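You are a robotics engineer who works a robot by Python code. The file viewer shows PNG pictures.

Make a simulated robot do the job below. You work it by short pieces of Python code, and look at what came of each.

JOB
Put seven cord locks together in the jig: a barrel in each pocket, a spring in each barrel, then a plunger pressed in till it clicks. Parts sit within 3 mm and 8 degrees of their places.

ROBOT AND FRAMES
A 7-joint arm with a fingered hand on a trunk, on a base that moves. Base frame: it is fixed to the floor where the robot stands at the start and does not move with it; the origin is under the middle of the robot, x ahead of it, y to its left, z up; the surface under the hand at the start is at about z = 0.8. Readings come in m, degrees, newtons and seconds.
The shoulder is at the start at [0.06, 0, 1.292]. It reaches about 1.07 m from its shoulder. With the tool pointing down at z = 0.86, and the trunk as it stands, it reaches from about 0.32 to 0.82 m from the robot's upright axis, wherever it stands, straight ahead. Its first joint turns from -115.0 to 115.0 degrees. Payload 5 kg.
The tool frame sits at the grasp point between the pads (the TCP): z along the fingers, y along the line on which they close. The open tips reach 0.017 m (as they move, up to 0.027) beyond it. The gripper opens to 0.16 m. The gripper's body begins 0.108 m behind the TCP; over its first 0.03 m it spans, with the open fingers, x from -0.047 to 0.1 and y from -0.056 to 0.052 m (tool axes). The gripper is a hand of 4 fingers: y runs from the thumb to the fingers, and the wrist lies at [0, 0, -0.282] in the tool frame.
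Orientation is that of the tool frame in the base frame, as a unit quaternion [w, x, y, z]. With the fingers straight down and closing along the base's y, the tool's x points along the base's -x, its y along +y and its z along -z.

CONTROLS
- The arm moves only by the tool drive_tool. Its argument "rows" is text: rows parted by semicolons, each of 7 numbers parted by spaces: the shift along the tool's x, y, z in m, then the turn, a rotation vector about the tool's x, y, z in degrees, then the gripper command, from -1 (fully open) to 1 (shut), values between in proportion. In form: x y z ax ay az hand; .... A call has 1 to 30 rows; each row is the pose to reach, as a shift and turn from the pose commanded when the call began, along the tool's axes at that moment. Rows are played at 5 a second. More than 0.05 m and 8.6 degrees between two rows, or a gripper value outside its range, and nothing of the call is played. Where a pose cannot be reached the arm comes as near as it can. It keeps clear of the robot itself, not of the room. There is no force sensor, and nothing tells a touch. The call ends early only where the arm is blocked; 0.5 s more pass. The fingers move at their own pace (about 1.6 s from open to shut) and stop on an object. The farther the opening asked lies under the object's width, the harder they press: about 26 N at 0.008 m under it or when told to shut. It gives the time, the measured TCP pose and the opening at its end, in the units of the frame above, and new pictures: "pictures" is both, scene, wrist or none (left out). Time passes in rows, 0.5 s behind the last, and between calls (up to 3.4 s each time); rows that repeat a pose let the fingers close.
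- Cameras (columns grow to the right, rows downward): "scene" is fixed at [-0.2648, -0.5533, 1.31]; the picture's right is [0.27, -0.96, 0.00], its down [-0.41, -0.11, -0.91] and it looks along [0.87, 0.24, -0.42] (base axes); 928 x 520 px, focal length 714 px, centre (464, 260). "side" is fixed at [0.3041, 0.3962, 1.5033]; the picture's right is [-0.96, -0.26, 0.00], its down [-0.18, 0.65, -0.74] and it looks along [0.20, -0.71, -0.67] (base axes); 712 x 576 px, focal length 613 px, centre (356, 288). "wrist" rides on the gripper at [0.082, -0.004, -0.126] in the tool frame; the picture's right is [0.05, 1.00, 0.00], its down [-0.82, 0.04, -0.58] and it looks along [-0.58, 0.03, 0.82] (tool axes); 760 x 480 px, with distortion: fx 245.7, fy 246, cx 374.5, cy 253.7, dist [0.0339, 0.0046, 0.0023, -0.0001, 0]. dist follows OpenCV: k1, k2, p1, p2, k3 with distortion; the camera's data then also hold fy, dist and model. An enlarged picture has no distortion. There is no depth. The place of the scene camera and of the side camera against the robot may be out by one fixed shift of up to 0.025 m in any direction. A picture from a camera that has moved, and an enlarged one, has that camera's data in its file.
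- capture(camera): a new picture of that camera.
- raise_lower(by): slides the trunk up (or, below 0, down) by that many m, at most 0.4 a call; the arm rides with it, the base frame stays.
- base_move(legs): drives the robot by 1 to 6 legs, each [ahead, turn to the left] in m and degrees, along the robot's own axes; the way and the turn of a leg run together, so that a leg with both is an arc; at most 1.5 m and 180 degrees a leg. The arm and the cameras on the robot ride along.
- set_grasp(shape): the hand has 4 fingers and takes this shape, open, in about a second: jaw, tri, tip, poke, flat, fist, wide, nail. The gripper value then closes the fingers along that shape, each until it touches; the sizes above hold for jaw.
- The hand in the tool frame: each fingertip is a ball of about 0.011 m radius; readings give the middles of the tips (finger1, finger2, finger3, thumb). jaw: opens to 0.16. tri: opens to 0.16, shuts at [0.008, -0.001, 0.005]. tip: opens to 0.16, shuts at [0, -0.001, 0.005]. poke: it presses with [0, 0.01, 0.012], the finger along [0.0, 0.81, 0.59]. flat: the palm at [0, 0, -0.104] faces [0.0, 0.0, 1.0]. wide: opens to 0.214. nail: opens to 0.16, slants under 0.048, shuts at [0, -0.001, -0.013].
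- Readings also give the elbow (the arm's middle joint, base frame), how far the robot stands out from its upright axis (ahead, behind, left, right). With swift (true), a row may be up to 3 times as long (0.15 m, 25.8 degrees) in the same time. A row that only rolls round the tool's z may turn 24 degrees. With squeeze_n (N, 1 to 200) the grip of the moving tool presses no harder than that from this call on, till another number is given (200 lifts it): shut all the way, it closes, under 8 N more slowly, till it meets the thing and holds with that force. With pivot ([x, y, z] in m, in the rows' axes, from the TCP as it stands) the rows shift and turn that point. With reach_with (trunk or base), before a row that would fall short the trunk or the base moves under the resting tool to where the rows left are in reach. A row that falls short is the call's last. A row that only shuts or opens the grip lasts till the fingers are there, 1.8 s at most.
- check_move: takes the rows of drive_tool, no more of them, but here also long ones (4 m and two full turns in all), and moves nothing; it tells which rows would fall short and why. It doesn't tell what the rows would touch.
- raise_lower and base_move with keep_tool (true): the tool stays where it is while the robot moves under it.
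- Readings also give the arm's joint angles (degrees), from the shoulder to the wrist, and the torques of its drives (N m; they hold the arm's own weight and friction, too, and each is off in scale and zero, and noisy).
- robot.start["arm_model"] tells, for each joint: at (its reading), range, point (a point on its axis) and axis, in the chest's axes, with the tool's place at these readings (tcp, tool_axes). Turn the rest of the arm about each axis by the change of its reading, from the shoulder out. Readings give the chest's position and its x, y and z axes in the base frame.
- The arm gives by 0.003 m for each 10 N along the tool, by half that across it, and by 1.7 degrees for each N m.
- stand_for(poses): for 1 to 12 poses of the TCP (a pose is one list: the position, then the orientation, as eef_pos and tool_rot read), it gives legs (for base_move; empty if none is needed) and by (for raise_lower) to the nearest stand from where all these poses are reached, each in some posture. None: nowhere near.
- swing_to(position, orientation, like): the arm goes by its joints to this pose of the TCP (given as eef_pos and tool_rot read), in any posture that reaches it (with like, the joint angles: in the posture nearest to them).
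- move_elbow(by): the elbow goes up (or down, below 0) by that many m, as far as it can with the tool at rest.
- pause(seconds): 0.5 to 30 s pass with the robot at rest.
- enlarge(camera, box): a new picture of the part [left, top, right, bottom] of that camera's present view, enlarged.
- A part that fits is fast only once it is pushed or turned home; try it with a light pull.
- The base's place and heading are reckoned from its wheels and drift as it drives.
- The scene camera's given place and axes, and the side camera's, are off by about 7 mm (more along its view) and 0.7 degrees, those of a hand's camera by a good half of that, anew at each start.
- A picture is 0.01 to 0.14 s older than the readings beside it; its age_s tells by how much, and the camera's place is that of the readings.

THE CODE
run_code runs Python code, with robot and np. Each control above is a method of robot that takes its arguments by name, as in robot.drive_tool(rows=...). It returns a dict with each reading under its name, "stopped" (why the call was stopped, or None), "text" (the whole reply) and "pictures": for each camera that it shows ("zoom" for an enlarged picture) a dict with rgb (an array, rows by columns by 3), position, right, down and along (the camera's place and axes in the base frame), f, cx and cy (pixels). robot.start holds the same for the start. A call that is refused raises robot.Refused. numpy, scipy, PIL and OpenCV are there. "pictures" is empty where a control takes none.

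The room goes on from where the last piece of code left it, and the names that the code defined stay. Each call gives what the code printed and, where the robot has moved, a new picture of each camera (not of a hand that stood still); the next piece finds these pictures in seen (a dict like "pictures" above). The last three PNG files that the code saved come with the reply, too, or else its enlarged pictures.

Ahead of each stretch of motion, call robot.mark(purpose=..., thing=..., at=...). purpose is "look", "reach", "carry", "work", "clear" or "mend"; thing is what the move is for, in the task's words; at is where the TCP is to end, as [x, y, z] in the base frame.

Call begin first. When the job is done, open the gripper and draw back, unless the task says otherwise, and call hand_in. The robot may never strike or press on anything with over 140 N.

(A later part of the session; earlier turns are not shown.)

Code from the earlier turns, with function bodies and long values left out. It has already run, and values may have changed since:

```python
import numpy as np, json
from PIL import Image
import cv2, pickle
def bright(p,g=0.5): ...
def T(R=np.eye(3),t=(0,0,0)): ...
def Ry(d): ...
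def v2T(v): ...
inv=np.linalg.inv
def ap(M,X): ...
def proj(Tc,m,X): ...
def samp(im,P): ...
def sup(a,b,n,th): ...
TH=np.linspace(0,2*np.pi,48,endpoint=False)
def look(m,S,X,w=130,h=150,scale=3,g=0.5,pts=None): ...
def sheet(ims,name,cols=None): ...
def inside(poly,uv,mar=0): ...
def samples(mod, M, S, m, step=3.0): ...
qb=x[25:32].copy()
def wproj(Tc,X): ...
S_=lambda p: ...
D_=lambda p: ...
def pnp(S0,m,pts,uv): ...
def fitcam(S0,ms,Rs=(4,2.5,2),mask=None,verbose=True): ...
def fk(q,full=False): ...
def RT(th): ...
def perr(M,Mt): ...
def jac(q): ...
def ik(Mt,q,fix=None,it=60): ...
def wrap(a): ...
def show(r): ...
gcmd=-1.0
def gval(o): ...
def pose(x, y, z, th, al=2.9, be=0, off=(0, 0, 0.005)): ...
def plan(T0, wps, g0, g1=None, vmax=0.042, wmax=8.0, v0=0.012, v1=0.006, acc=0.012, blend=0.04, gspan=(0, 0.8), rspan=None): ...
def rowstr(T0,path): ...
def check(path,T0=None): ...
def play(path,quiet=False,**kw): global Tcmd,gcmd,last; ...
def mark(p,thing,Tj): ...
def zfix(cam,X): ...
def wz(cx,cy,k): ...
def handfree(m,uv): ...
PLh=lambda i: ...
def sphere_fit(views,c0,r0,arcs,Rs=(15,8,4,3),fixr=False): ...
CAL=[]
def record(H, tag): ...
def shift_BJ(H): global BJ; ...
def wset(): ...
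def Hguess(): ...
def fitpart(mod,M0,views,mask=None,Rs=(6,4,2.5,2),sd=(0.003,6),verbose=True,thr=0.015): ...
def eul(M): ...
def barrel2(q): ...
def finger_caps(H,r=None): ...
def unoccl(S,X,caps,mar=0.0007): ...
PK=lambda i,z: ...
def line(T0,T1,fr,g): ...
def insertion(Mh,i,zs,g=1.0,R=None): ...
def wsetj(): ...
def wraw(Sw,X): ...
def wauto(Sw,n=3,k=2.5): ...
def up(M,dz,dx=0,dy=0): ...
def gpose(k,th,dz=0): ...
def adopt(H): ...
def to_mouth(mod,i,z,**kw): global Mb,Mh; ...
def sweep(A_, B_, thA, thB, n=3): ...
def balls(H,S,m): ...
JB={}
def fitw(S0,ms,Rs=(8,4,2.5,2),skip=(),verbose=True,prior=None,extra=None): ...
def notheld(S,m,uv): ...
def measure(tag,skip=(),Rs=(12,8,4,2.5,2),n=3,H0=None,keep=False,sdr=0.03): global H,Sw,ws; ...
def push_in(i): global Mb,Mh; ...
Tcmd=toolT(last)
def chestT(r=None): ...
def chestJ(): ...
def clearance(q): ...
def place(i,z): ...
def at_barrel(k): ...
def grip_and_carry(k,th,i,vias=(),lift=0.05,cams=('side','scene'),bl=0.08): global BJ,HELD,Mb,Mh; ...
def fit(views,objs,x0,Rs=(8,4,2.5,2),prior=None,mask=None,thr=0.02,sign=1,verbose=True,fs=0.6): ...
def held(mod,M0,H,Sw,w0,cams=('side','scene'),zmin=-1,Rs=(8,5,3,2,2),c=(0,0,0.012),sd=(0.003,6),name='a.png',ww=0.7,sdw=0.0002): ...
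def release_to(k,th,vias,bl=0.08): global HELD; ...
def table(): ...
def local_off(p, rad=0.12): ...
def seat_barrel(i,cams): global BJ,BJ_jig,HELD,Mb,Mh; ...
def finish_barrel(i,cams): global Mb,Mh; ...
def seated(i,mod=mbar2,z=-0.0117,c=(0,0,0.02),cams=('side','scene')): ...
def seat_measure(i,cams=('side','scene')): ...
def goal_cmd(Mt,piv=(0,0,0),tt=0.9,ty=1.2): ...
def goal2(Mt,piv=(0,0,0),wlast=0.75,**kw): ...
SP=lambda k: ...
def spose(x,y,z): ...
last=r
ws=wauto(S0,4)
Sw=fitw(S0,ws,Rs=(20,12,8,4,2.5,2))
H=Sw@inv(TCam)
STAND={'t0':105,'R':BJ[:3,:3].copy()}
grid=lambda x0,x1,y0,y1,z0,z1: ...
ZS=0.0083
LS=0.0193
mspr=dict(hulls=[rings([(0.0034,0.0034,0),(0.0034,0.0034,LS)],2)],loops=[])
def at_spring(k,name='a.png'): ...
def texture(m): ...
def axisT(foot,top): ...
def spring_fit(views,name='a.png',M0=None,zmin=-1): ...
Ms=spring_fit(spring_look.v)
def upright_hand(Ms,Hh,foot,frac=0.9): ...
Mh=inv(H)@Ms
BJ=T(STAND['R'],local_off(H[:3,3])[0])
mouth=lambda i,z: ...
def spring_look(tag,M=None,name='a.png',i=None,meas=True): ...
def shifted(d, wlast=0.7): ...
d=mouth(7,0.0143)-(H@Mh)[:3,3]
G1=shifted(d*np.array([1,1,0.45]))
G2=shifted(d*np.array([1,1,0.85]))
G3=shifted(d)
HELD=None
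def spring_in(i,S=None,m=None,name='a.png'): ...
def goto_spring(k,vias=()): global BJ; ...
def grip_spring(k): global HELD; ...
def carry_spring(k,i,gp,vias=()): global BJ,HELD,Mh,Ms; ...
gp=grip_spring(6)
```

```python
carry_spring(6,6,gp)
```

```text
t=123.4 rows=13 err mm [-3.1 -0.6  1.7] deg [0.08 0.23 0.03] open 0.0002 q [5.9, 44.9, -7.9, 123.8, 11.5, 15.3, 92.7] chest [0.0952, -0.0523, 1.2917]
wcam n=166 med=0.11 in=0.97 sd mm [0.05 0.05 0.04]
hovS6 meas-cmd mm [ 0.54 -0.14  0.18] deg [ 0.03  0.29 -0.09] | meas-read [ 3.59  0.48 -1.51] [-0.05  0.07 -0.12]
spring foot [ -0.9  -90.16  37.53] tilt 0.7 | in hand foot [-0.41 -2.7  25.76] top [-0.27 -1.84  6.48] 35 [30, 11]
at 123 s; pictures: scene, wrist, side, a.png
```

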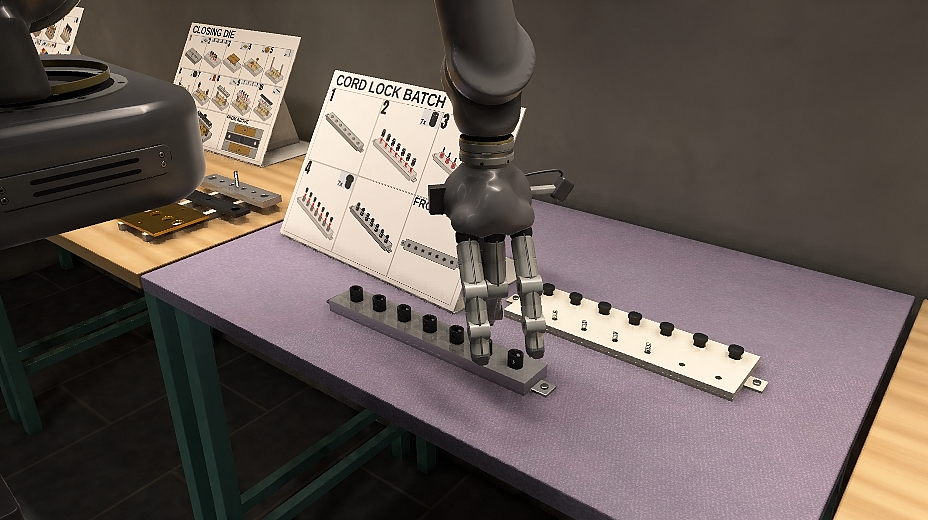

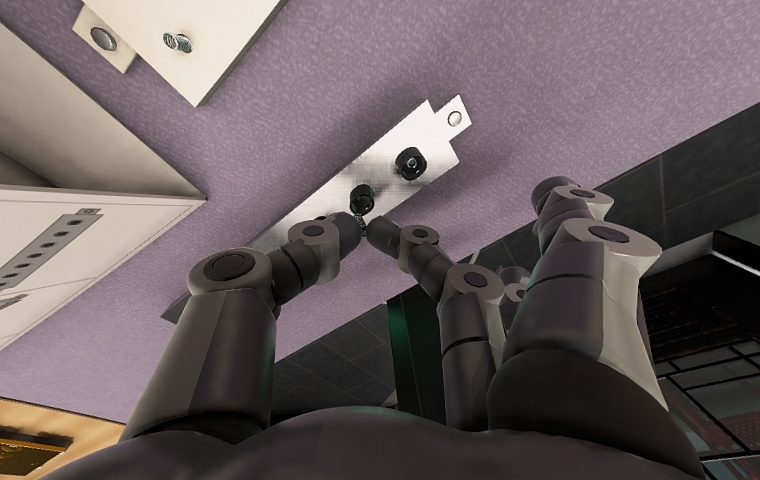

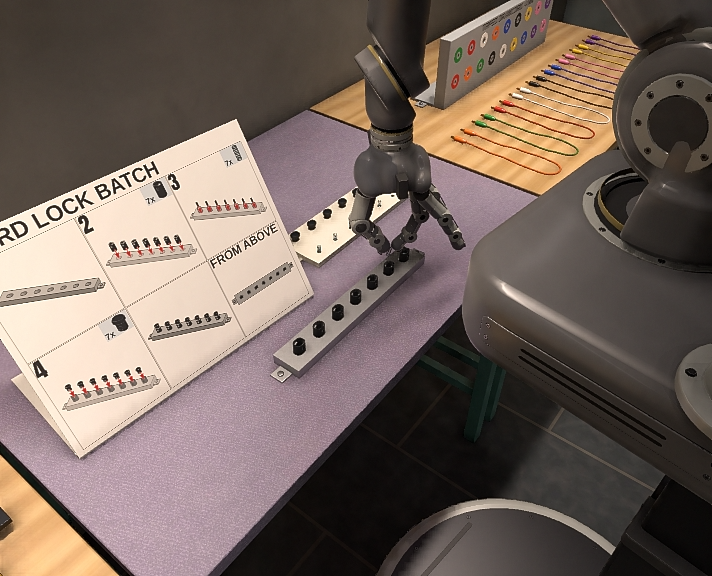

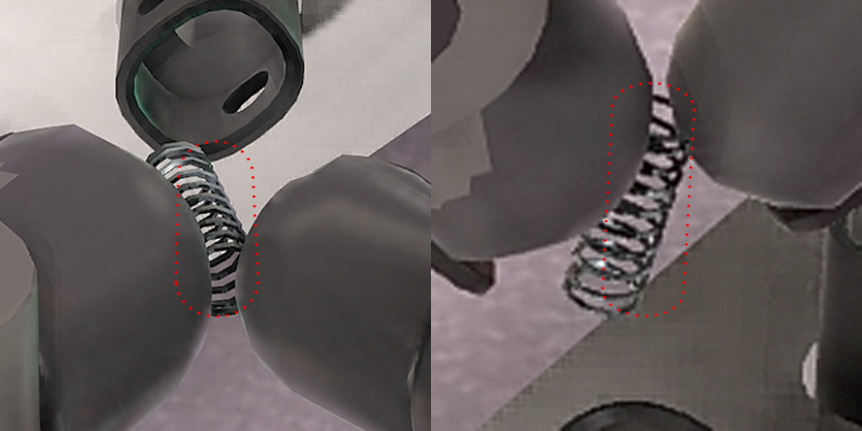

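```python
def spring_fit(views,name='a.png',M0=None,zmin=-1):
    ft=np.array(last['fingertips']);yc=(ft[1][1]-0.011+ft[3][1]+0.013)/2
    top=ap(H,[0,yc,0.0068]);vs=[]
    for S,m in views:
        m['pxmm']=m['f']/np.linalg.norm(top-S[:3,3])/1000;vs.append((S,texture(m)))
    caps=finger_caps(H);best=None
    starts=[M0] if M0 is not None else [axisT(ap(H,[0,yc+dy,0.0068+LS]),top) for dy in np.arange(-0.006,0.0046,0.0015)]
    for M1 in starts:
        def pr(y):
            M=M1@v2T(np.r_[y,0]);return (ap(M,[0,0,LS])-top)@H[:3,:3]/(0.0007,0.0006,0.0007)
        x=fit(vs,lambda x:[(mspr,M1@v2T(np.r_[x,0]),range(len(vs)))],np.zeros(5),Rs=(6,4,3,2),prior=pr,mask=lambda oi,v,p,X,own:unoccl(vs[v][0],X,caps,0.0002)&(X[:,2]>zmin),verbose=False,thr=0.01,fs=1.0)
        sco=sum((abs(e)<1.5).sum() for e in fit.r)
        if best is None or sco>best[0]: best=(sco,M1@v2T(np.r_[x,0]),[len(e) for e in fit.r])
    M=best[1];c=ap(M,[0,0,0.008])
    print('spring foot',(M[:3,3]*1000).round(2),'tilt',np.degrees(np.arccos(M[2,2])).round(1),'| in hand foot',(ap(inv(H),M[:3,3])*1000).round(2),'top',(ap(inv(H),ap(M,[0,0,LS]))*1000).round(2),best[0],best[2])
    if name: sheet([look(m,S,c,int(m['pxmm']*36),int(m['pxmm']*36),12/m['pxmm'],0.7,pts=samples(mspr,M,S,m,m['pxmm']*0.8)[3]) for S,m in views],name)
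    return M
print(last['fingertips'])
Ms=spring_fit(spring_look.v);Mh=inv(H)@Ms;HELD=(mspr,Mh)
w7=wz(411,163,6);_=spring_in(7,Sw,w7,name='b.png')
```

```text
[[0.0302, 0.101, 0.0025], [0.0, 0.0098, 0.008], [-0.03, 0.1017, 0.0008], [-0.0002, -0.0152, 0.0041]]
spring foot [  1.64 -87.57  38.02] tilt 12.1 | in hand foot [-0.15 -6.3  25.12] top [-0.26 -1.49  6.43] 80 [48, 39]
spring in barrel 7: top z 8.25 mm, sideways 0.50 mm, score 52
at 123 s; pictures: a.png, b.png
```

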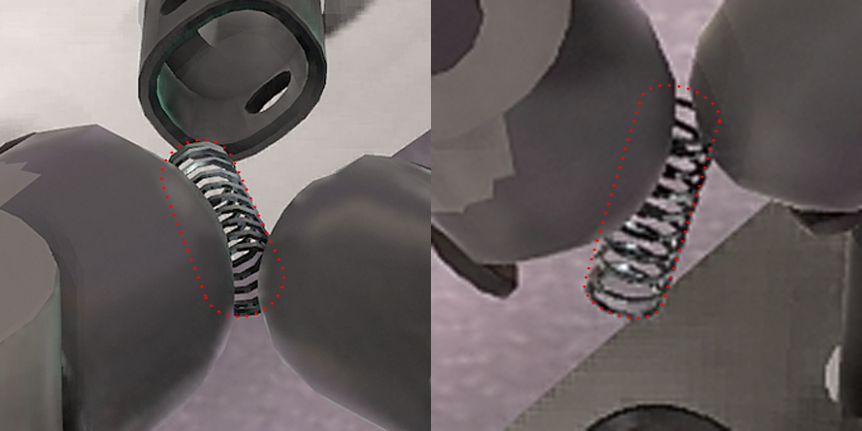

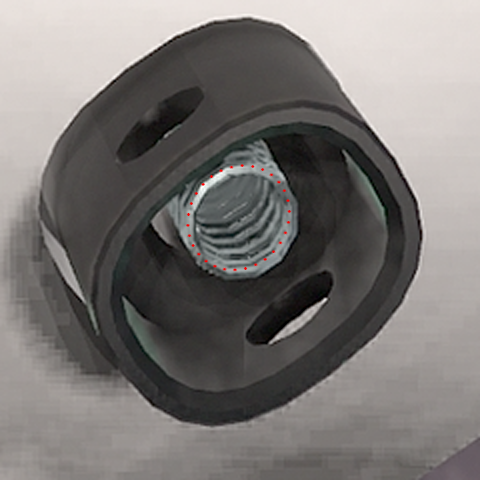

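```python
def cmd_for(Hn,wlast=0.7):
    R=STAND['R'];m,n=local_off(H[:3,3]);now=Tcmd[:3,3]-R@H[:3,3]
    return T(R@Hn[:3,:3]@H[:3,:3].T@R.T@Tcmd[:3,:3],R@Hn[:3,3]+now+(m-now)*(1-wlast))
def drop_spring(i,check_first=False):
    global HELD
    tilt=np.degrees(np.arccos(Ms[2,2]));fr=0 if tilt<3 else (tilt-1.5)/tilt
    Hn=upright_hand(Ms,H,mouth(i,0.0143),fr);G_=cmd_for(Hn)
    n=max(1,int(np.ceil(tilt*fr/5.5)));path=line(Tcmd,up(G_,0.011),np.arange(1,n+1)/n,1.0)+[(up(G_,dz),1.0) for dz in(0.006,0.002,0)]
    play(path,quiet=True)
    spring_look('inhandS%d'%i,Mh,name='b.png',i=i);CAL[-1]['tag']='hovS%d'%i
    d=(H@Mh)[:3,3]-mouth(i,0.018)
    if np.abs(d[:2]).max()>0.002 or d[2]>-0.001 or check_first: print('not released');return False
    return let_spring(i)
def let_spring(i):
    global HELD
    mark('clear','spring',up(Hguess(),0.02));play([(Tcmd,gval(0.027))],quiet=True);HELD=None
    measure('inS%d'%i,n=1);spring_in(i);return True
drop_spring(6)
```

```text
wcam n=123 med=0.19 in=0.98 sd mm [0.05 0.05 0.03]
inhandS6 meas-cmd mm [ 0.12  0.96 -1.38] deg [-0.12  0.46 -0.17] | meas-read [ 2.52 -2.16 -0.43] [-0.15 -0.07 -0.15]
foot - mouth mm [-0.41  1.01 -5.24] tilt 1.3 opening 0.0002
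wcam n=101 med=0.12 in=0.96 sd mm [0.05 0.05 0.05]
inS6 meas-cmd mm [ 0.16  0.99 -0.86] deg [-0.09  0.4  -0.19] | meas-read [ 2.59 -2.21 -0.11] [-0.13 -0.12 -0.18]
spring in barrel 6: top z 8.00 mm, sideways 0.25 mm, score 65
at 126 s; pictures: scene, wrist, side, b.png, a.png
```

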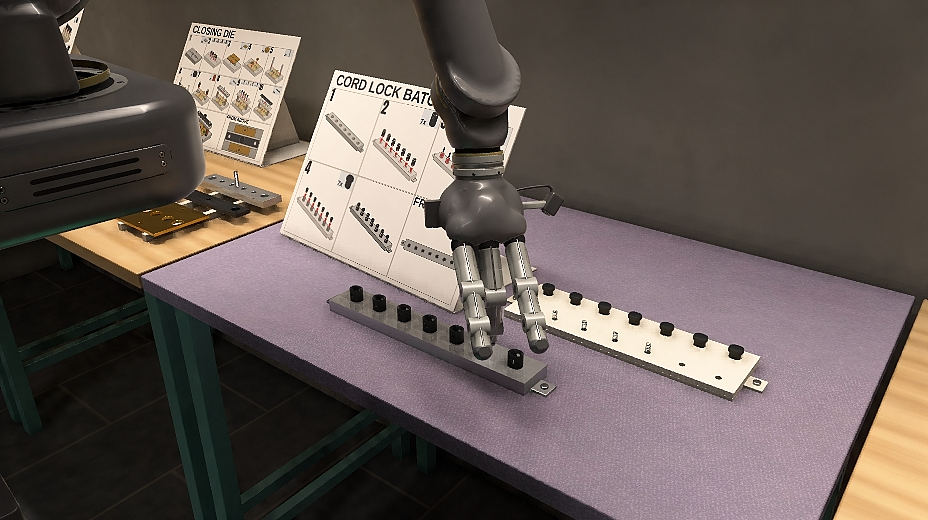

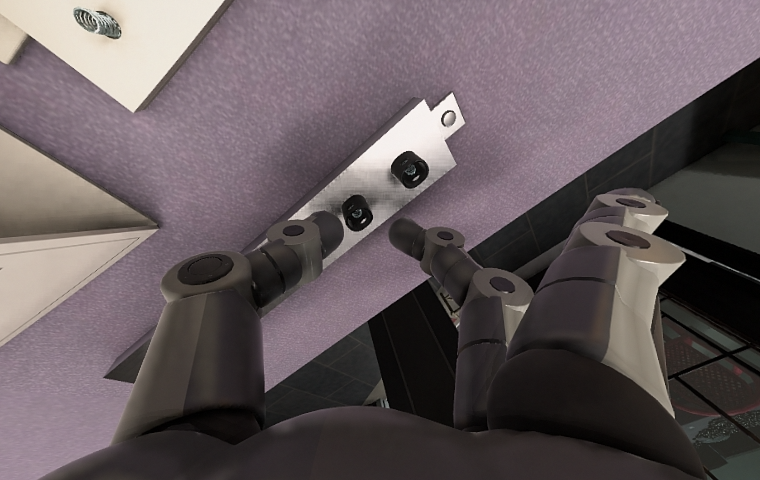

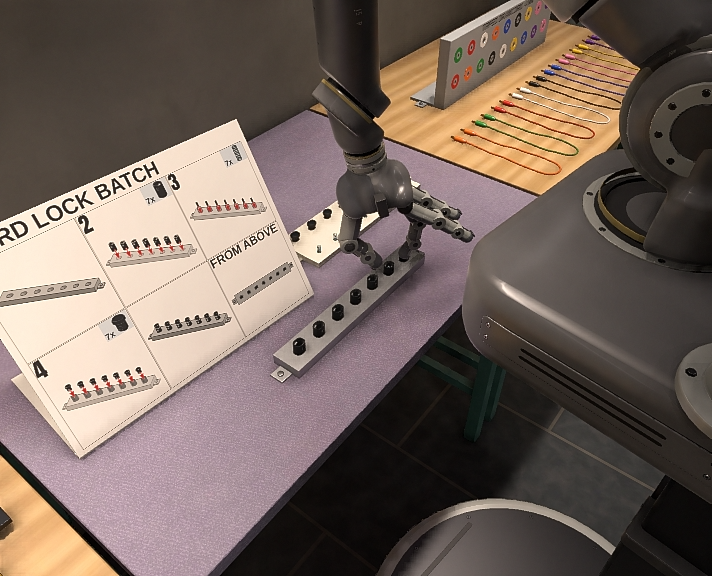

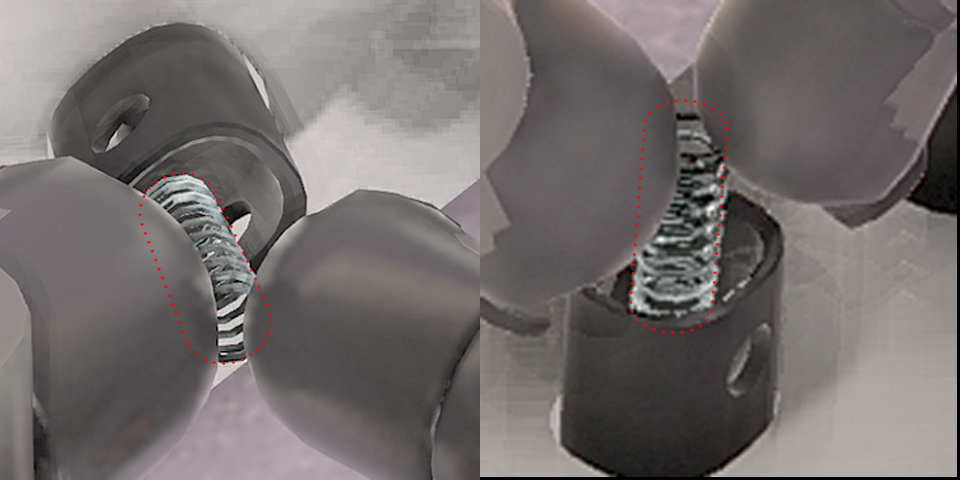

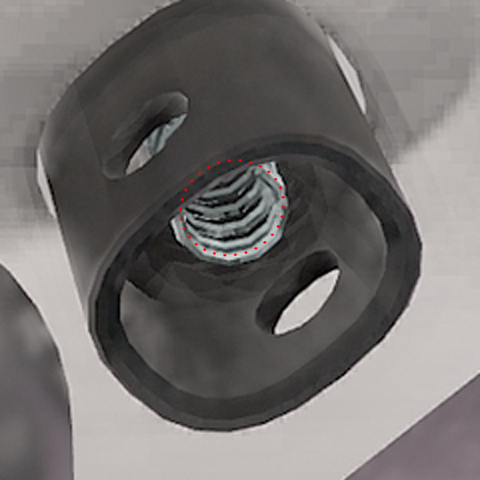

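```python
OFFS=(0,-0.0012,0.0042)
def fetch_spring(k,i,v1=(),v2=()):
    goto_spring(k,v1)
    t=ap(inv(H),[*SP(k),0.0063])
    assert np.abs(t[:2]-(0,-0.0012)).max()<0.003 and fitw.q[2]>0.7
    gp=grip_spring(k);Image.fromarray(grip_spring.im).save('b.png');return gp
gp=fetch_spring(5,5);carry_spring(5,5,gp)
```

```text
t=128.8 rows=10 err mm [-3.5  1.6  0.5] deg [0.21 0.32 0.03] open 0.0266 q [15.8, 64.0, -10.0, 84.9, 3.0, 38.3, 82.0] chest [0.0942, -0.0531, 1.2891]
wcam n=334 med=0.18 in=0.93 sd mm [0.02 0.03 0.02]
gS5 meas-cmd mm [-1.35 -0.37  0.54] deg [0.18 0.29 0.02] | meas-read [ 2.16 -1.98  0.06] [-0.03 -0.03 -0.01]
spring top in hand [ 0.85 -2.5   7.89] hand z 14.29 [[0.0303, 0.1257, -0.0153], [0.0007, 0.0247, 0.0056], [-0.0299, 0.1242, -0.0148], [0.0003, -0.0257, 0.0044]]
0.0039 [[0.0301, 0.108, -0.0032], [0.0002, 0.0104, 0.0062], [-0.0301, 0.1095, -0.0034], [0.0003, -0.0149, 0.004]]
t=133.8 rows=13 err mm [-2.3  2.3  0.1] deg [0.2  0.21 0.19] open 0.0039 q [-0.2, 44.2, -7.8, 125.9, 14.4, 13.9, 96.5] chest [0.0958, -0.0524, 1.2913]
wcam n=257 med=0.12 in=0.98 sd mm [0.05 0.05 0.03]
hovS5 meas-cmd mm [ 0.04  1.07 -0.21] deg [0.13 0.21 0.08] | meas-read [ 2.34 -1.23 -0.35] [-0.07 -0.   -0.11]
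spring foot [ -0.15 -45.73  37.46] tilt 2.1 | in hand foot [ 0.73 -0.31 25.47] top [ 0.24 -0.12  6.18] 83 [63, 37]
at 134 s; pictures: scene, wrist, side, b.png, a.png
```

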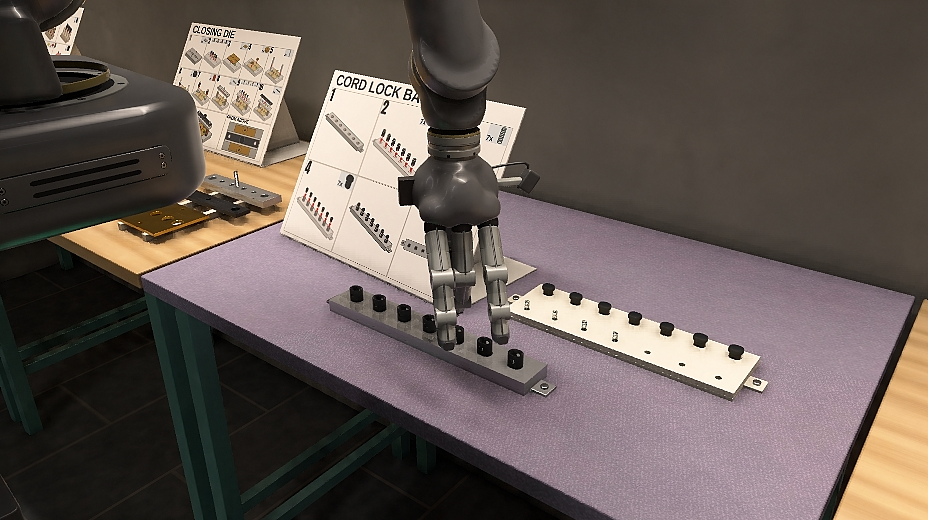

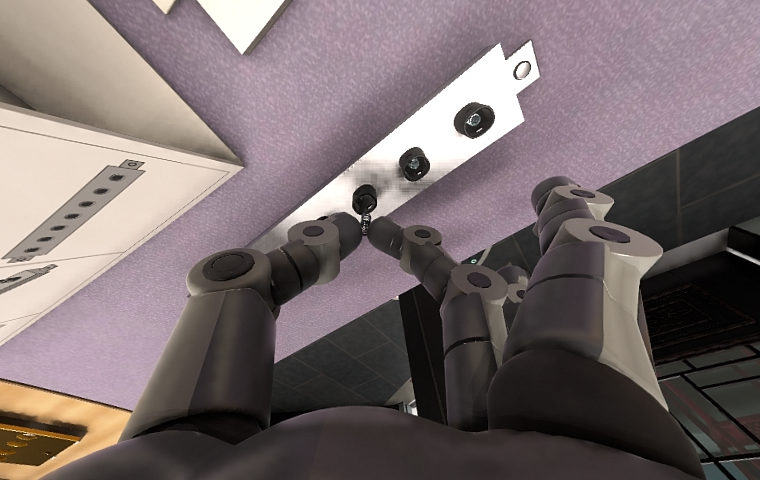

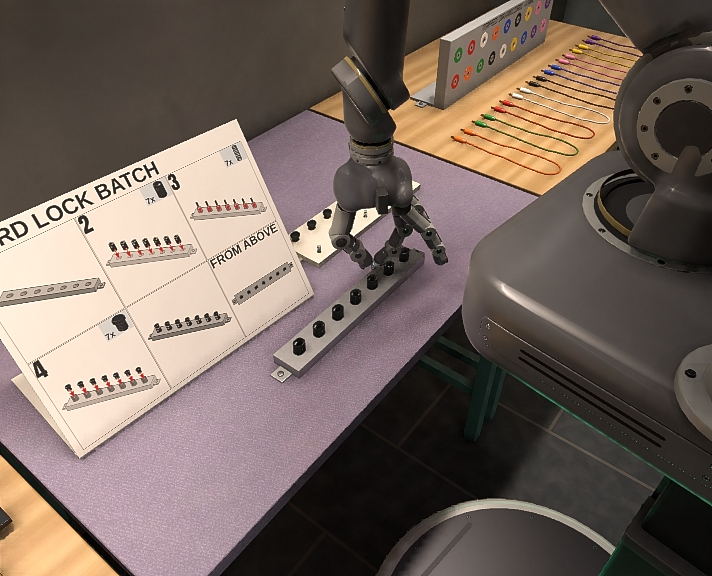

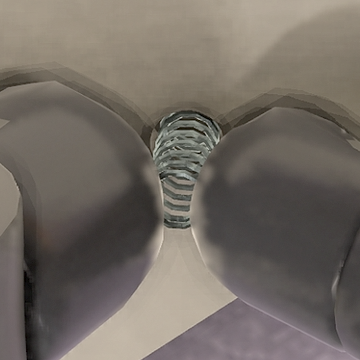

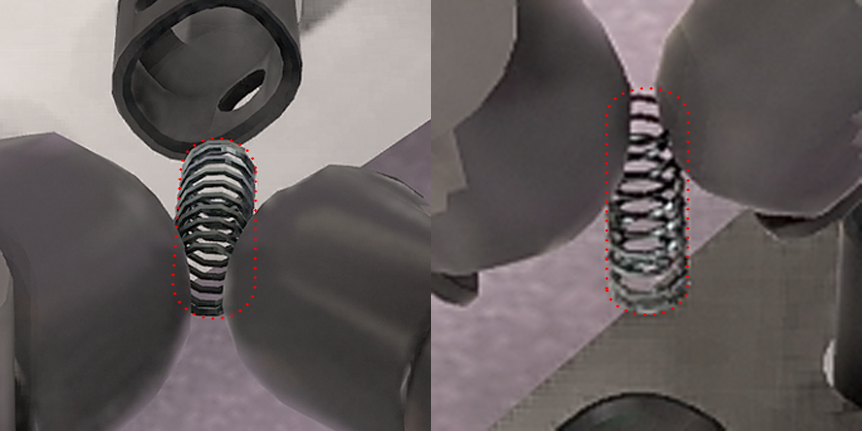

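```python
def spring_in(i,S=None,m=None,name='c.png'):
    S=Sw if S is None else S;m=ws[0] if m is None else m
    g=cv2.GaussianBlur(m['rgb'].astype(np.float32).mean(2),(0,0),0.8)[...,None]
    c=mouth(i,0);v=c-S[:3,3];e=np.array([-v[1],v[0],0]);e/=np.linalg.norm(e);best=None
    t=np.linspace(0,2*np.pi,60,endpoint=False);cs=np.c_[np.cos(t),np.sin(t),0*t]
    rim=proj(S,m,ap(JB[i],sup(0.0059,0.0074,2.5,TH)+(0,0,qb[2]-0.001)))
    for z in np.arange(0.004,0.020,0.00025):
        for l in np.arange(-0.003,0.00301,0.00025):
            p=c+e*l+(0,0,z);a=proj(S,m,p+0.00305*cs);b_=proj(S,m,p+0.0039*cs)
            ok=inside(rim,b_[::3],0).repeat(3)
            if ok.sum()<24: continue
            d=(samp(g,a[None])-samp(g,b_[None]))[0,:,0][ok];s=np.percentile(d,30)*np.sqrt(ok.mean())
            if best is None or s>best[0]: best=(s,z,l,a)
    print('spring in barrel %d: top z %.2f mm, sideways %.2f mm, score %.0f'%(i,best[1]*1000,best[2]*1000,best[0]))
    im=look(m,S,c+(0,0,0.012),240,240,1.5,0.6,pts=best[3][::2]);spring_in.ok=best[1]<0.0102 and abs(best[2])<0.0013 and best[0]>25
    if name: Image.fromarray(im).save(name)
    return im
assert drop_spring(5) and spring_in.ok
gp=fetch_spring(4,4);carry_spring(4,4,gp)
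```

```text
wcam n=144 med=0.11 in=0.96 sd mm [0.05 0.04 0.04]
inhandS5 meas-cmd mm [-0.27  0.48  0.01] deg [ 0.19  0.19 -0.02] | meas-read [ 3.   -0.77  1.66] [-0.12  0.   -0.05]
foot - mouth mm [-0.3  -0.31 -3.53] tilt 2.0 opening 0.0039
wcam n=137 med=0.09 in=0.97 sd mm [0.05 0.05 0.04]
inS5 meas-cmd mm [-0.18  0.46  0.18] deg [ 0.2   0.14 -0.01] | meas-read [ 2.99 -0.83  1.73] [-0.11 -0.05 -0.05]
spring in barrel 5: top z 9.75 mm, sideways 0.75 mm, score 58
t=139.2 rows=10 err mm [-3.3  0.8 -0.2] deg [0.44 0.29 0.03] open 0.0261 q [11.7, 62.7, -9.8, 89.1, 4.6, 35.1, 85.9] chest [0.0956, -0.0524, 1.2937]
wcam n=328 med=0.18 in=0.94 sd mm [0.03 0.03 0.02]
gS4 meas-cmd mm [ 0.83  0.04 -0.37] deg [0.24 0.24 0.05] | meas-read [ 4.14 -0.81 -0.12] [-0.2  -0.05  0.02]
spring top in hand [-0.57 -0.74  7.06] hand z 13.38 [[0.0303, 0.1251, -0.0149], [0.0002, 0.0235, 0.0067], [-0.0308, 0.1253, -0.0146], [0.0, -0.0257, 0.0032]]
0.0027 [[0.0297, 0.1074, -0.0017], [-0.0009, 0.0098, 0.0057], [-0.0301, 0.1087, -0.0014], [0.0011, -0.0159, 0.0046]]
t=144.2 rows=13 err mm [-4.4  1.5  0. ] deg [0.2  0.21 0.03] open 0.0027 q [-6.7, 44.0, -8.1, 127.3, 17.8, 12.9, 99.9] chest [0.0959, -0.0523, 1.2937]
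wcam n=350 med=0.11 in=0.98 sd mm [0.05 0.05 0.03]
hovS4 meas-cmd mm [-0.74  0.36  1.05] deg [ 0.13  0.19 -0.01] | meas-read [ 3.7  -1.17  1.05] [-0.07 -0.02 -0.04]
spring foot [-0.03 -1.98 39.16] tilt 4.7 | in hand foot [ 1.61 -0.79 25.02] top [ 1.09 -1.54  5.74] 85 [69, 37]
at 144 s; pictures: scene, wrist, side, c.png, b.png, a.png
```

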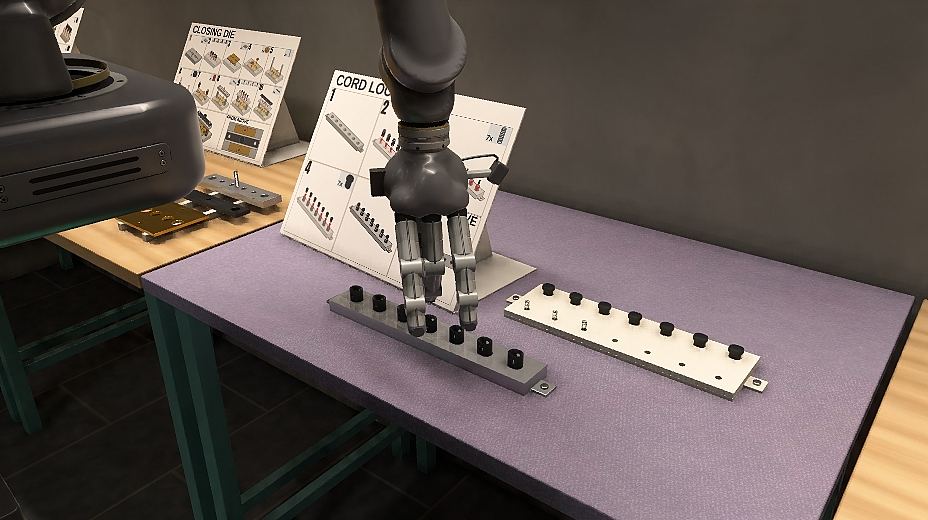

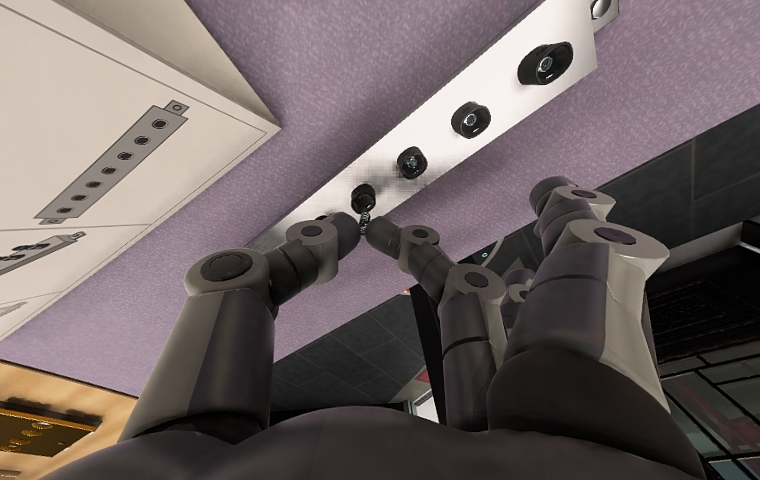

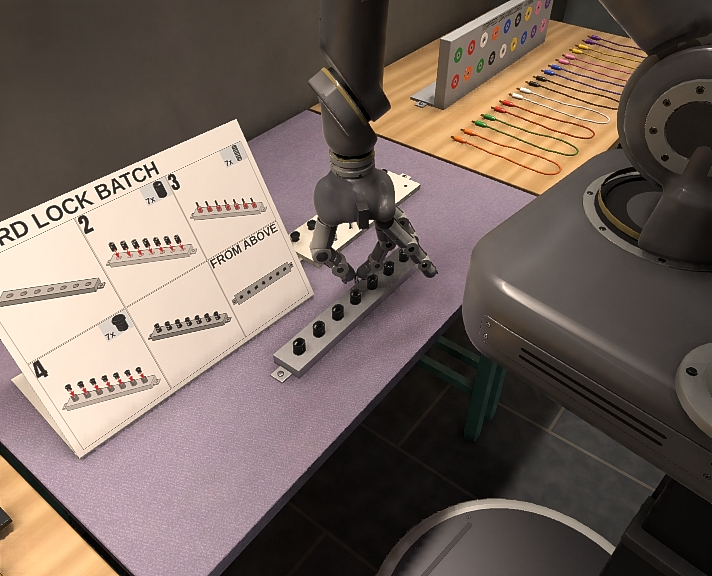

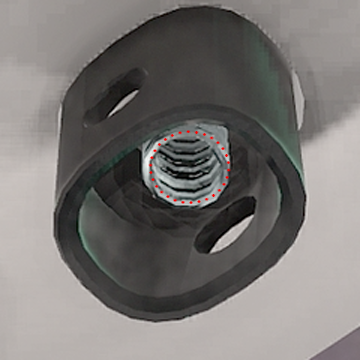

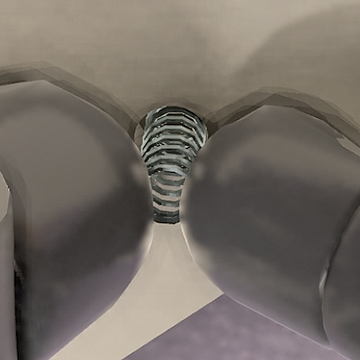

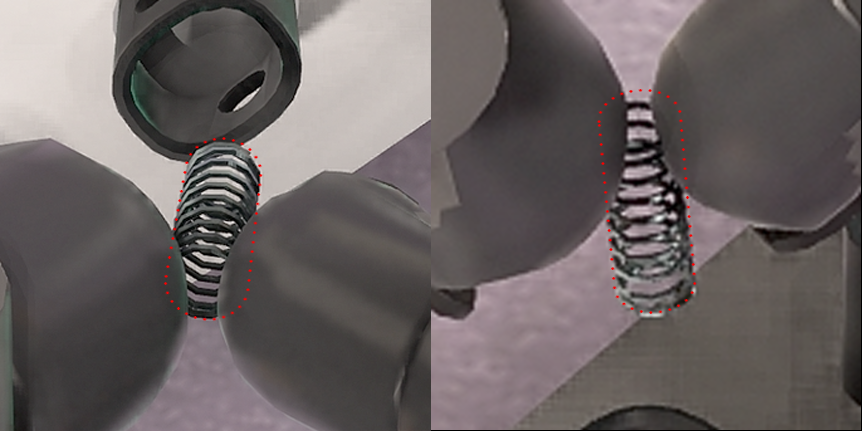

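```python
def wzat(X):
    uv,ok=wraw(Sw,np.array([X]));return wz(*uv[0],6)
ims=[spring_in(j,Sw,wzat(mouth(j,0.012)),name=None) for j in(5,6,7)]
assert drop_spring(4) and spring_in.ok
gp=fetch_spring(3,3);carry_spring(3,3,gp)
sheet(ims+[np.array(Image.open('c.png'))],'c.png')
```

```text
spring in barrel 5: top z 10.50 mm, sideways 0.25 mm, score 66
spring in barrel 6: top z 8.50 mm, sideways 0.50 mm, score 80
spring in barrel 7: top z 10.00 mm, sideways 0.50 mm, score 68
wcam n=319 med=0.10 in=0.97 sd mm [0.04 0.04 0.03]
inhandS4 meas-cmd mm [0.15 0.53 0.73] deg [0.02 0.42 0.04] | meas-read [ 2.79 -2.45  2.04] [ 0.08 -0.05 -0.14]
foot - mouth mm [ 0.6   0.17 -3.75] tilt 1.7 opening 0.0027
wcam n=165 med=0.10 in=0.97 sd mm [0.05 0.05 0.04]
inS4 meas-cmd mm [0.06 0.13 0.76] deg [0.04 0.44 0.  ] | meas-read [ 2.9  -2.54  2.07] [-0.03 -0.13 -0.18]
spring in barrel 4: top z 9.00 mm, sideways -0.25 mm, score 70
t=149.1 rows=10 err mm [-2.2  2.7 -0.3] deg [0.35 0.42 0.19] open 0.0262 q [6.8, 61.0, -10.2, 93.3, 6.4, 32.8, 89.7] chest [0.0944, -0.0527, 1.2918]
wcam n=324 med=0.19 in=0.90 sd mm [0.03 0.03 0.02]
gS3 meas-cmd mm [ 0.57  2.05 -0.09] deg [0.12 0.44 0.07] | meas-read [ 2.73 -0.69  0.22] [-0.23  0.02 -0.11]
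spring top in hand [0.94 0.59 7.38] hand z 13.66 [[0.0303, 0.1248, -0.0146], [-0.0002, 0.0246, 0.0069], [-0.0298, 0.125, -0.0139], [-0.0004, -0.0259, 0.0039]]
0.0042 [[0.0303, 0.111, -0.0044], [-0.0013, 0.009, 0.0057], [-0.0297, 0.1112, -0.0041], [0.0, -0.0155, 0.0035]]
t=154.0 rows=13 err mm [-2.   0.3 -0.7] deg [0.22 0.32 0.19] open 0.0031 q [-13.2, 43.9, -8.0, 127.7, 17.9, 13.0, 106.2] chest [0.0946, -0.0526, 1.2922]
wcam n=378 med=0.12 in=0.99 sd mm [0.04 0.05 0.03]
hovS3 meas-cmd mm [ 0.08 -0.21 -0.78] deg [0.01 0.32 0.06] | meas-read [ 2.08 -0.55 -0.1 ] [-0.21 -0.   -0.12]
spring foot [ 1.14 43.56 37.53] tilt 2.5 | in hand foot [ 1.07 -1.95 24.78] top [ 0.15 -1.01  5.52] 81 [61, 32]
at 154 s; pictures: scene, wrist, side, b.png, a.png, c.png
```

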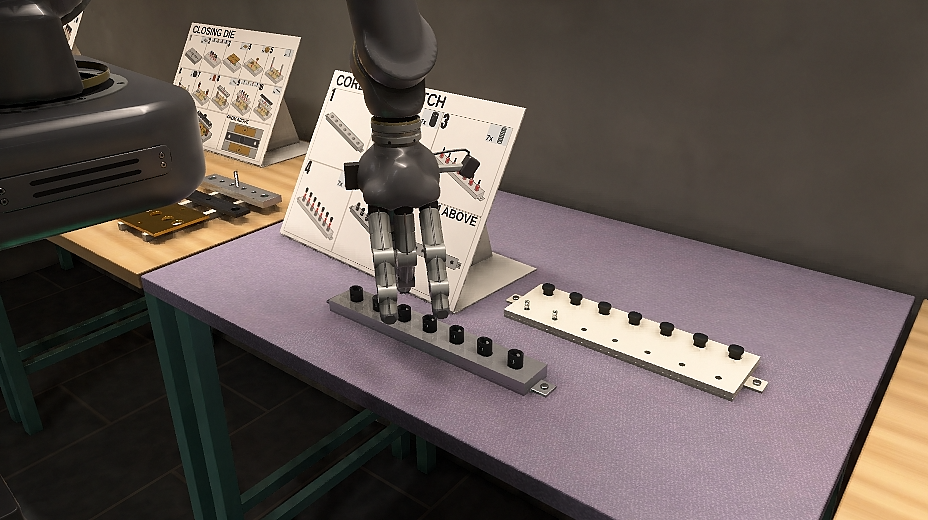

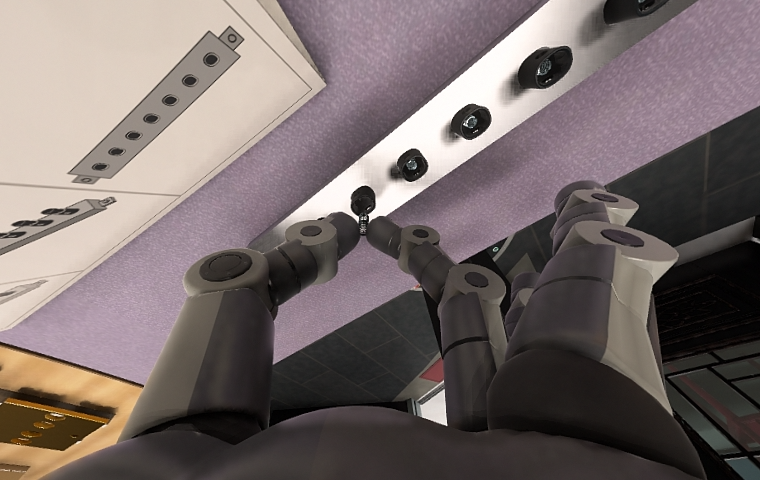

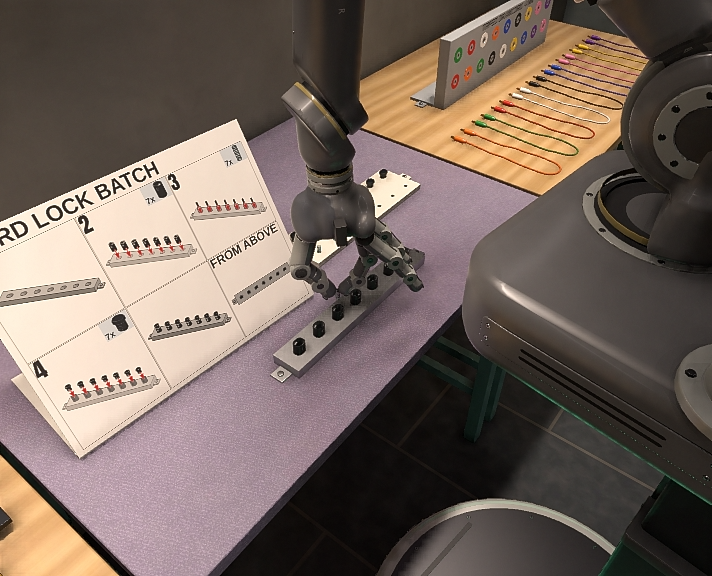

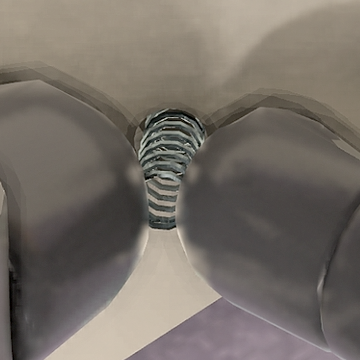

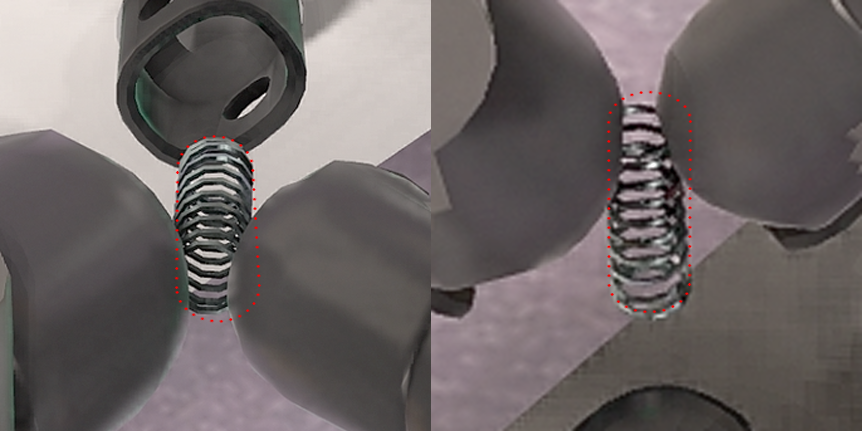

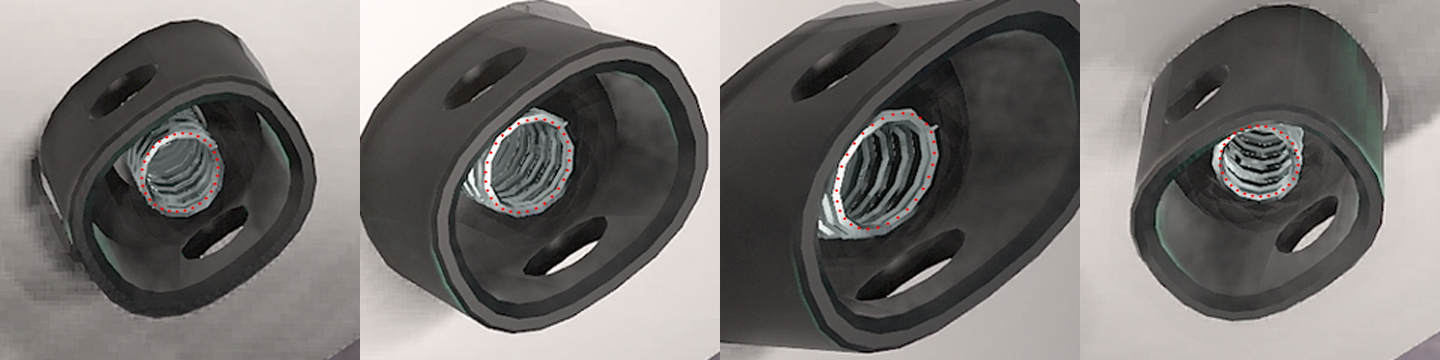

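```python
def spring_ok(): return spring_in.ok
assert drop_spring(3) and spring_in.ok
gp=fetch_spring(2,2,v1=[spose(0.03,-0.045,0.05)]);carry_spring(2,2,gp,vias=[spose(0.025,-0.03,0.057)])
```

```text
wcam n=324 med=0.12 in=0.99 sd mm [0.04 0.04 0.03]
inhandS3 meas-cmd mm [-0.74  0.24  0.25] deg [0.2  0.35 0.01] | meas-read [ 3.04  0.23 -0.04] [-0.15 -0.07 -0.18]
foot - mouth mm [-0.79  0.43 -2.91] tilt 2.4 opening 0.0031
wcam n=171 med=0.12 in=0.98 sd mm [0.05 0.05 0.04]
inS3 meas-cmd mm [-0.68  0.24  0.35] deg [0.19 0.35 0.02] | meas-read [ 3.01  0.18 -0.04] [-0.16 -0.07 -0.16]
spring in barrel 3: top z 8.50 mm, sideways -0.25 mm, score 60
t=159.2 rows=10 err mm [-2.8  1.7 -1.6] deg [0.33 0.31 0.29] open 0.0262 q [3.1, 59.9, -9.4, 96.3, 6.7, 30.3, 94.2] chest [0.0945, -0.0512, 1.292]
wcam n=320 med=0.22 in=0.88 sd mm [0.03 0.03 0.02]
gS2 meas-cmd mm [ 0.56  0.2  -0.65] deg [0.19 0.28 0.16] | meas-read [ 3.31 -1.53  0.98] [-0.14 -0.03 -0.12]
spring top in hand [-0.26 -0.79  6.77] hand z 13.1 [[0.0294, 0.1162, -0.0068], [-0.0002, 0.0244, 0.0069], [-0.0292, 0.1223, -0.0119], [-0.0001, -0.0257, 0.0034]]
0.0023 [[0.0302, 0.1126, -0.0051], [0.0001, 0.0102, 0.0071], [-0.03, 0.108, -0.0016], [0.0002, -0.0155, 0.0046]]
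t=164.1 rows=13 err mm [-4.   2.4  3.3] deg [0.01 0.47 0.19] open 0.002 q [-20.3, 43.6, -8.4, 127.6, 18.3, 13.8, 112.2] chest [0.0947, -0.0513, 1.2921]
wcam n=376 med=0.10 in=0.99 sd mm [0.05 0.05 0.03]
hovS2 meas-cmd mm [-0.33  0.69  2.54] deg [0.02 0.34 0.03] | meas-read [ 3.64 -1.67 -0.73] [ 0.02 -0.13 -0.16]
spring foot [ 0.   89.41 40.6 ] tilt 4.5 | in hand foot [ 1.15 -1.1  25.06] top [ 1.15 -1.8   5.77] 89 [69, 39]
at 164 s; pictures: scene, wrist, side, c.png, b.png, a.png
```

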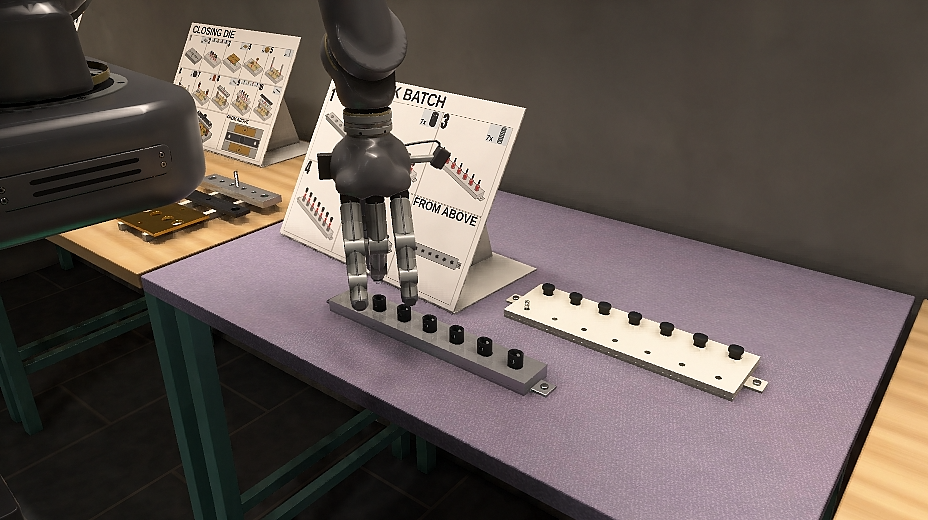

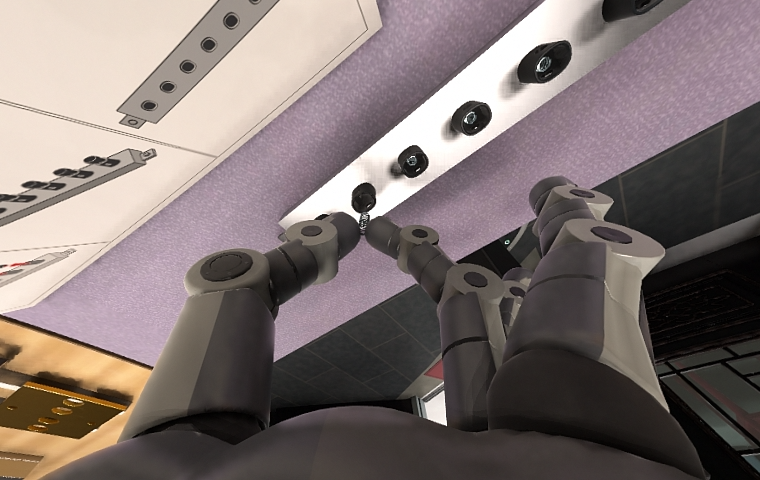

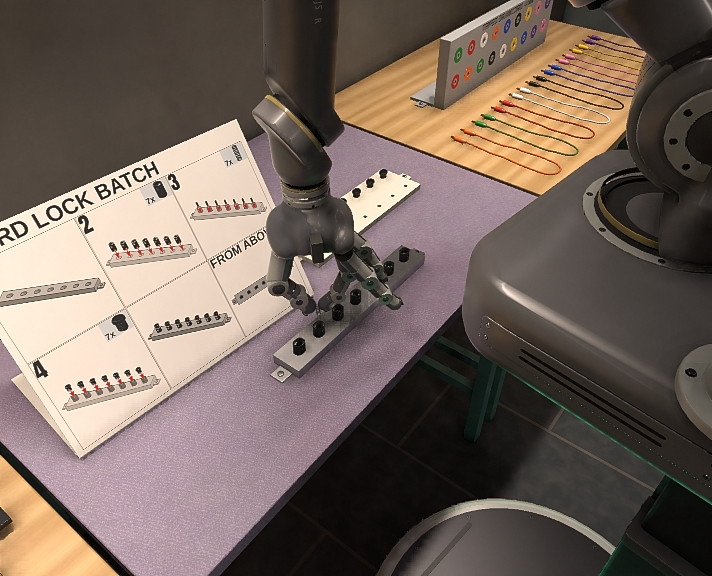

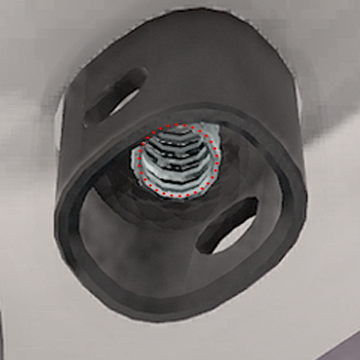

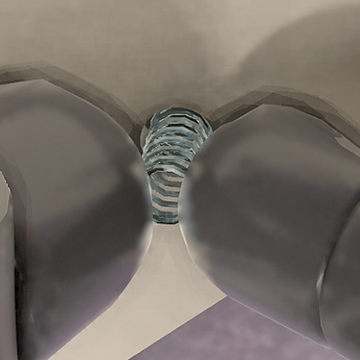

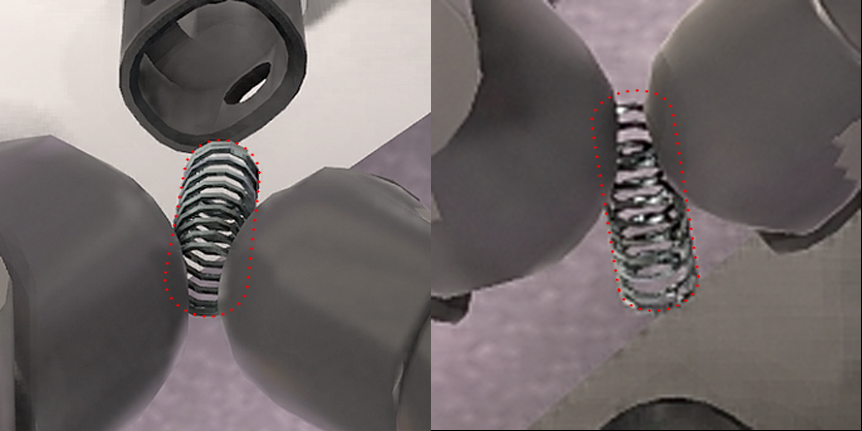

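```python
assert drop_spring(2) and spring_in.ok
def caps_hand():
    C=[((0,0,-0.135),(0,0,-0.135),0.057),((-0.057,0,-0.15),(-0.057,0,-0.13),0.011),((0.088,0,-0.14),(0.088,0,-0.14),0.028),((0.03,0,-0.15),(0.09,0,-0.155),0.016),
       ((0,-0.028,0.004),(0,-0.036,-0.02),0.016),((0,-0.036,-0.02),(0,-0.052,-0.055),0.019),((0,-0.052,-0.055),(0,-0.035,-0.108),0.019),((0,0,-0.18),(0,0,-0.215),0.036),((0,0,-0.26),(0,0,-0.30),0.065),
       ((0,0.026,0.006),(0,0.06,-0.04),0.015)]
    for x in(-0.03,0.03): C+=[((x,0.125,-0.014),(x,0.045,-0.108),0.016),((x,0.095,0.005),(x,0.085,-0.05),0.016)]
    return [(np.array(a)*(1-t)+np.array(b_)*t,r_) for a,b_,r_ in C for t in np.linspace(0,1,5)]
HC=caps_hand();HP=np.array([c for c,_ in HC]);HR=np.array([r_ for _,r_ in HC])
rt=lambda t:np.array([0.074,0.018,-0.018])*(1-t)+np.array([0.225,0.002,0.25])*t
CP=[rt(t)+np.array([0.082,0.997,0])*s+np.array([d,-0.082*d,0]) for t in np.linspace(0,1,60) for s in np.r_[np.arange(0,0.1,0.005),np.arange(0.1,0.42,0.01)] for d in(0,)]
CP+= [rt(t)+np.array([d,-0.082*d+0.004,0]) for t in np.linspace(0,0.55,25) for d in np.linspace(0,0.2*(1-t/0.55),30)]
from scipy.spatial import cKDTree
CT=cKDTree(np.array(CP))
def card_gap(Hs): 
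    g=[(CT.query(ap(M,HP))[0]-HR) for M in Hs];g=np.array(g);k=np.unravel_index(g.argmin(),g.shape);return round(float(g.min()*1000),1),HP[k[1]].round(3),Hs[k[0]][:3,3].round(3)
def path_gap(path): return card_gap([inv(BJ)@M for M,_ in path])
print('s1',card_gap([spose(*SP(1),z) for z in np.linspace(0.008,0.06,6)]))
for be in(0,-6,-10,6,10): print('pl1',be,card_gap([pose(0.188,-0.065,z,0,be=be) for z in np.linspace(0.008,0.07,6)]),ap(pose(0,0,0,0,be=be),[0,0,-0.1]).round(3))
gp1=spose(*SP(1),ZS)
print(path_gap(plan(Tcmd,[up(Tcmd,0.016)]+[BJ@w for w in(spose(0.015,-0.05,0.05),spose(0.09,-0.08,0.05),up(gp1,0.04),gp1)],0,blend=[0.012,0.05,0.05,0.022])))
```

```text
wcam n=319 med=0.10 in=0.99 sd mm [0.04 0.04 0.03]
inhandS2 meas-cmd mm [-0.12  0.5   0.78] deg [-0.06  0.21  0.08] | meas-read [ 3.9  -2.1   0.14] [-0.23 -0.12 -0.03]
foot - mouth mm [ 0.21 -0.05 -4.89] tilt 1.5 opening 0.002
wcam n=160 med=0.11 in=0.99 sd mm [0.05 0.05 0.04]
inS2 meas-cmd mm [-0.33  0.35  0.98] deg [-0.07  0.2   0.08] | meas-read [ 3.88 -2.18  0.14] [-0.23 -0.13 -0.03]
spring in barrel 2: top z 10.00 mm, sideways -0.25 mm, score 72
s1 (17.6, array([ 0.   , -0.048, -0.068]), array([ 0.131, -0.066,  0.064]))
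pl1 0 (2.0, array([-0.057,  0.   , -0.15 ]), array([ 0.188, -0.065,  0.05 ])) [0.005 0.    0.105]
pl1 -6 (16.6, array([-0.057,  0.   , -0.13 ]), array([ 0.188, -0.066,  0.063])) [ 0.005 -0.011  0.104]
pl1 -10 (26.3, array([-0.057,  0.   , -0.13 ]), array([ 0.188, -0.066,  0.063])) [ 0.005 -0.018  0.103]
pl1 6 (-14.5, array([ 0.  ,  0.  , -0.26]), array([ 0.188, -0.064,  0.013])) [0.005 0.011 0.104]
pl1 10 (-28.2, array([ 0.  ,  0.  , -0.26]), array([ 0.188, -0.064,  0.013])) [0.005 0.018 0.103]
(18.5, array([ 0.   , -0.052, -0.055]), array([ 0.131, -0.066,  0.023]))
at 167 s; pictures: scene, wrist, side, b.png, c.png
```

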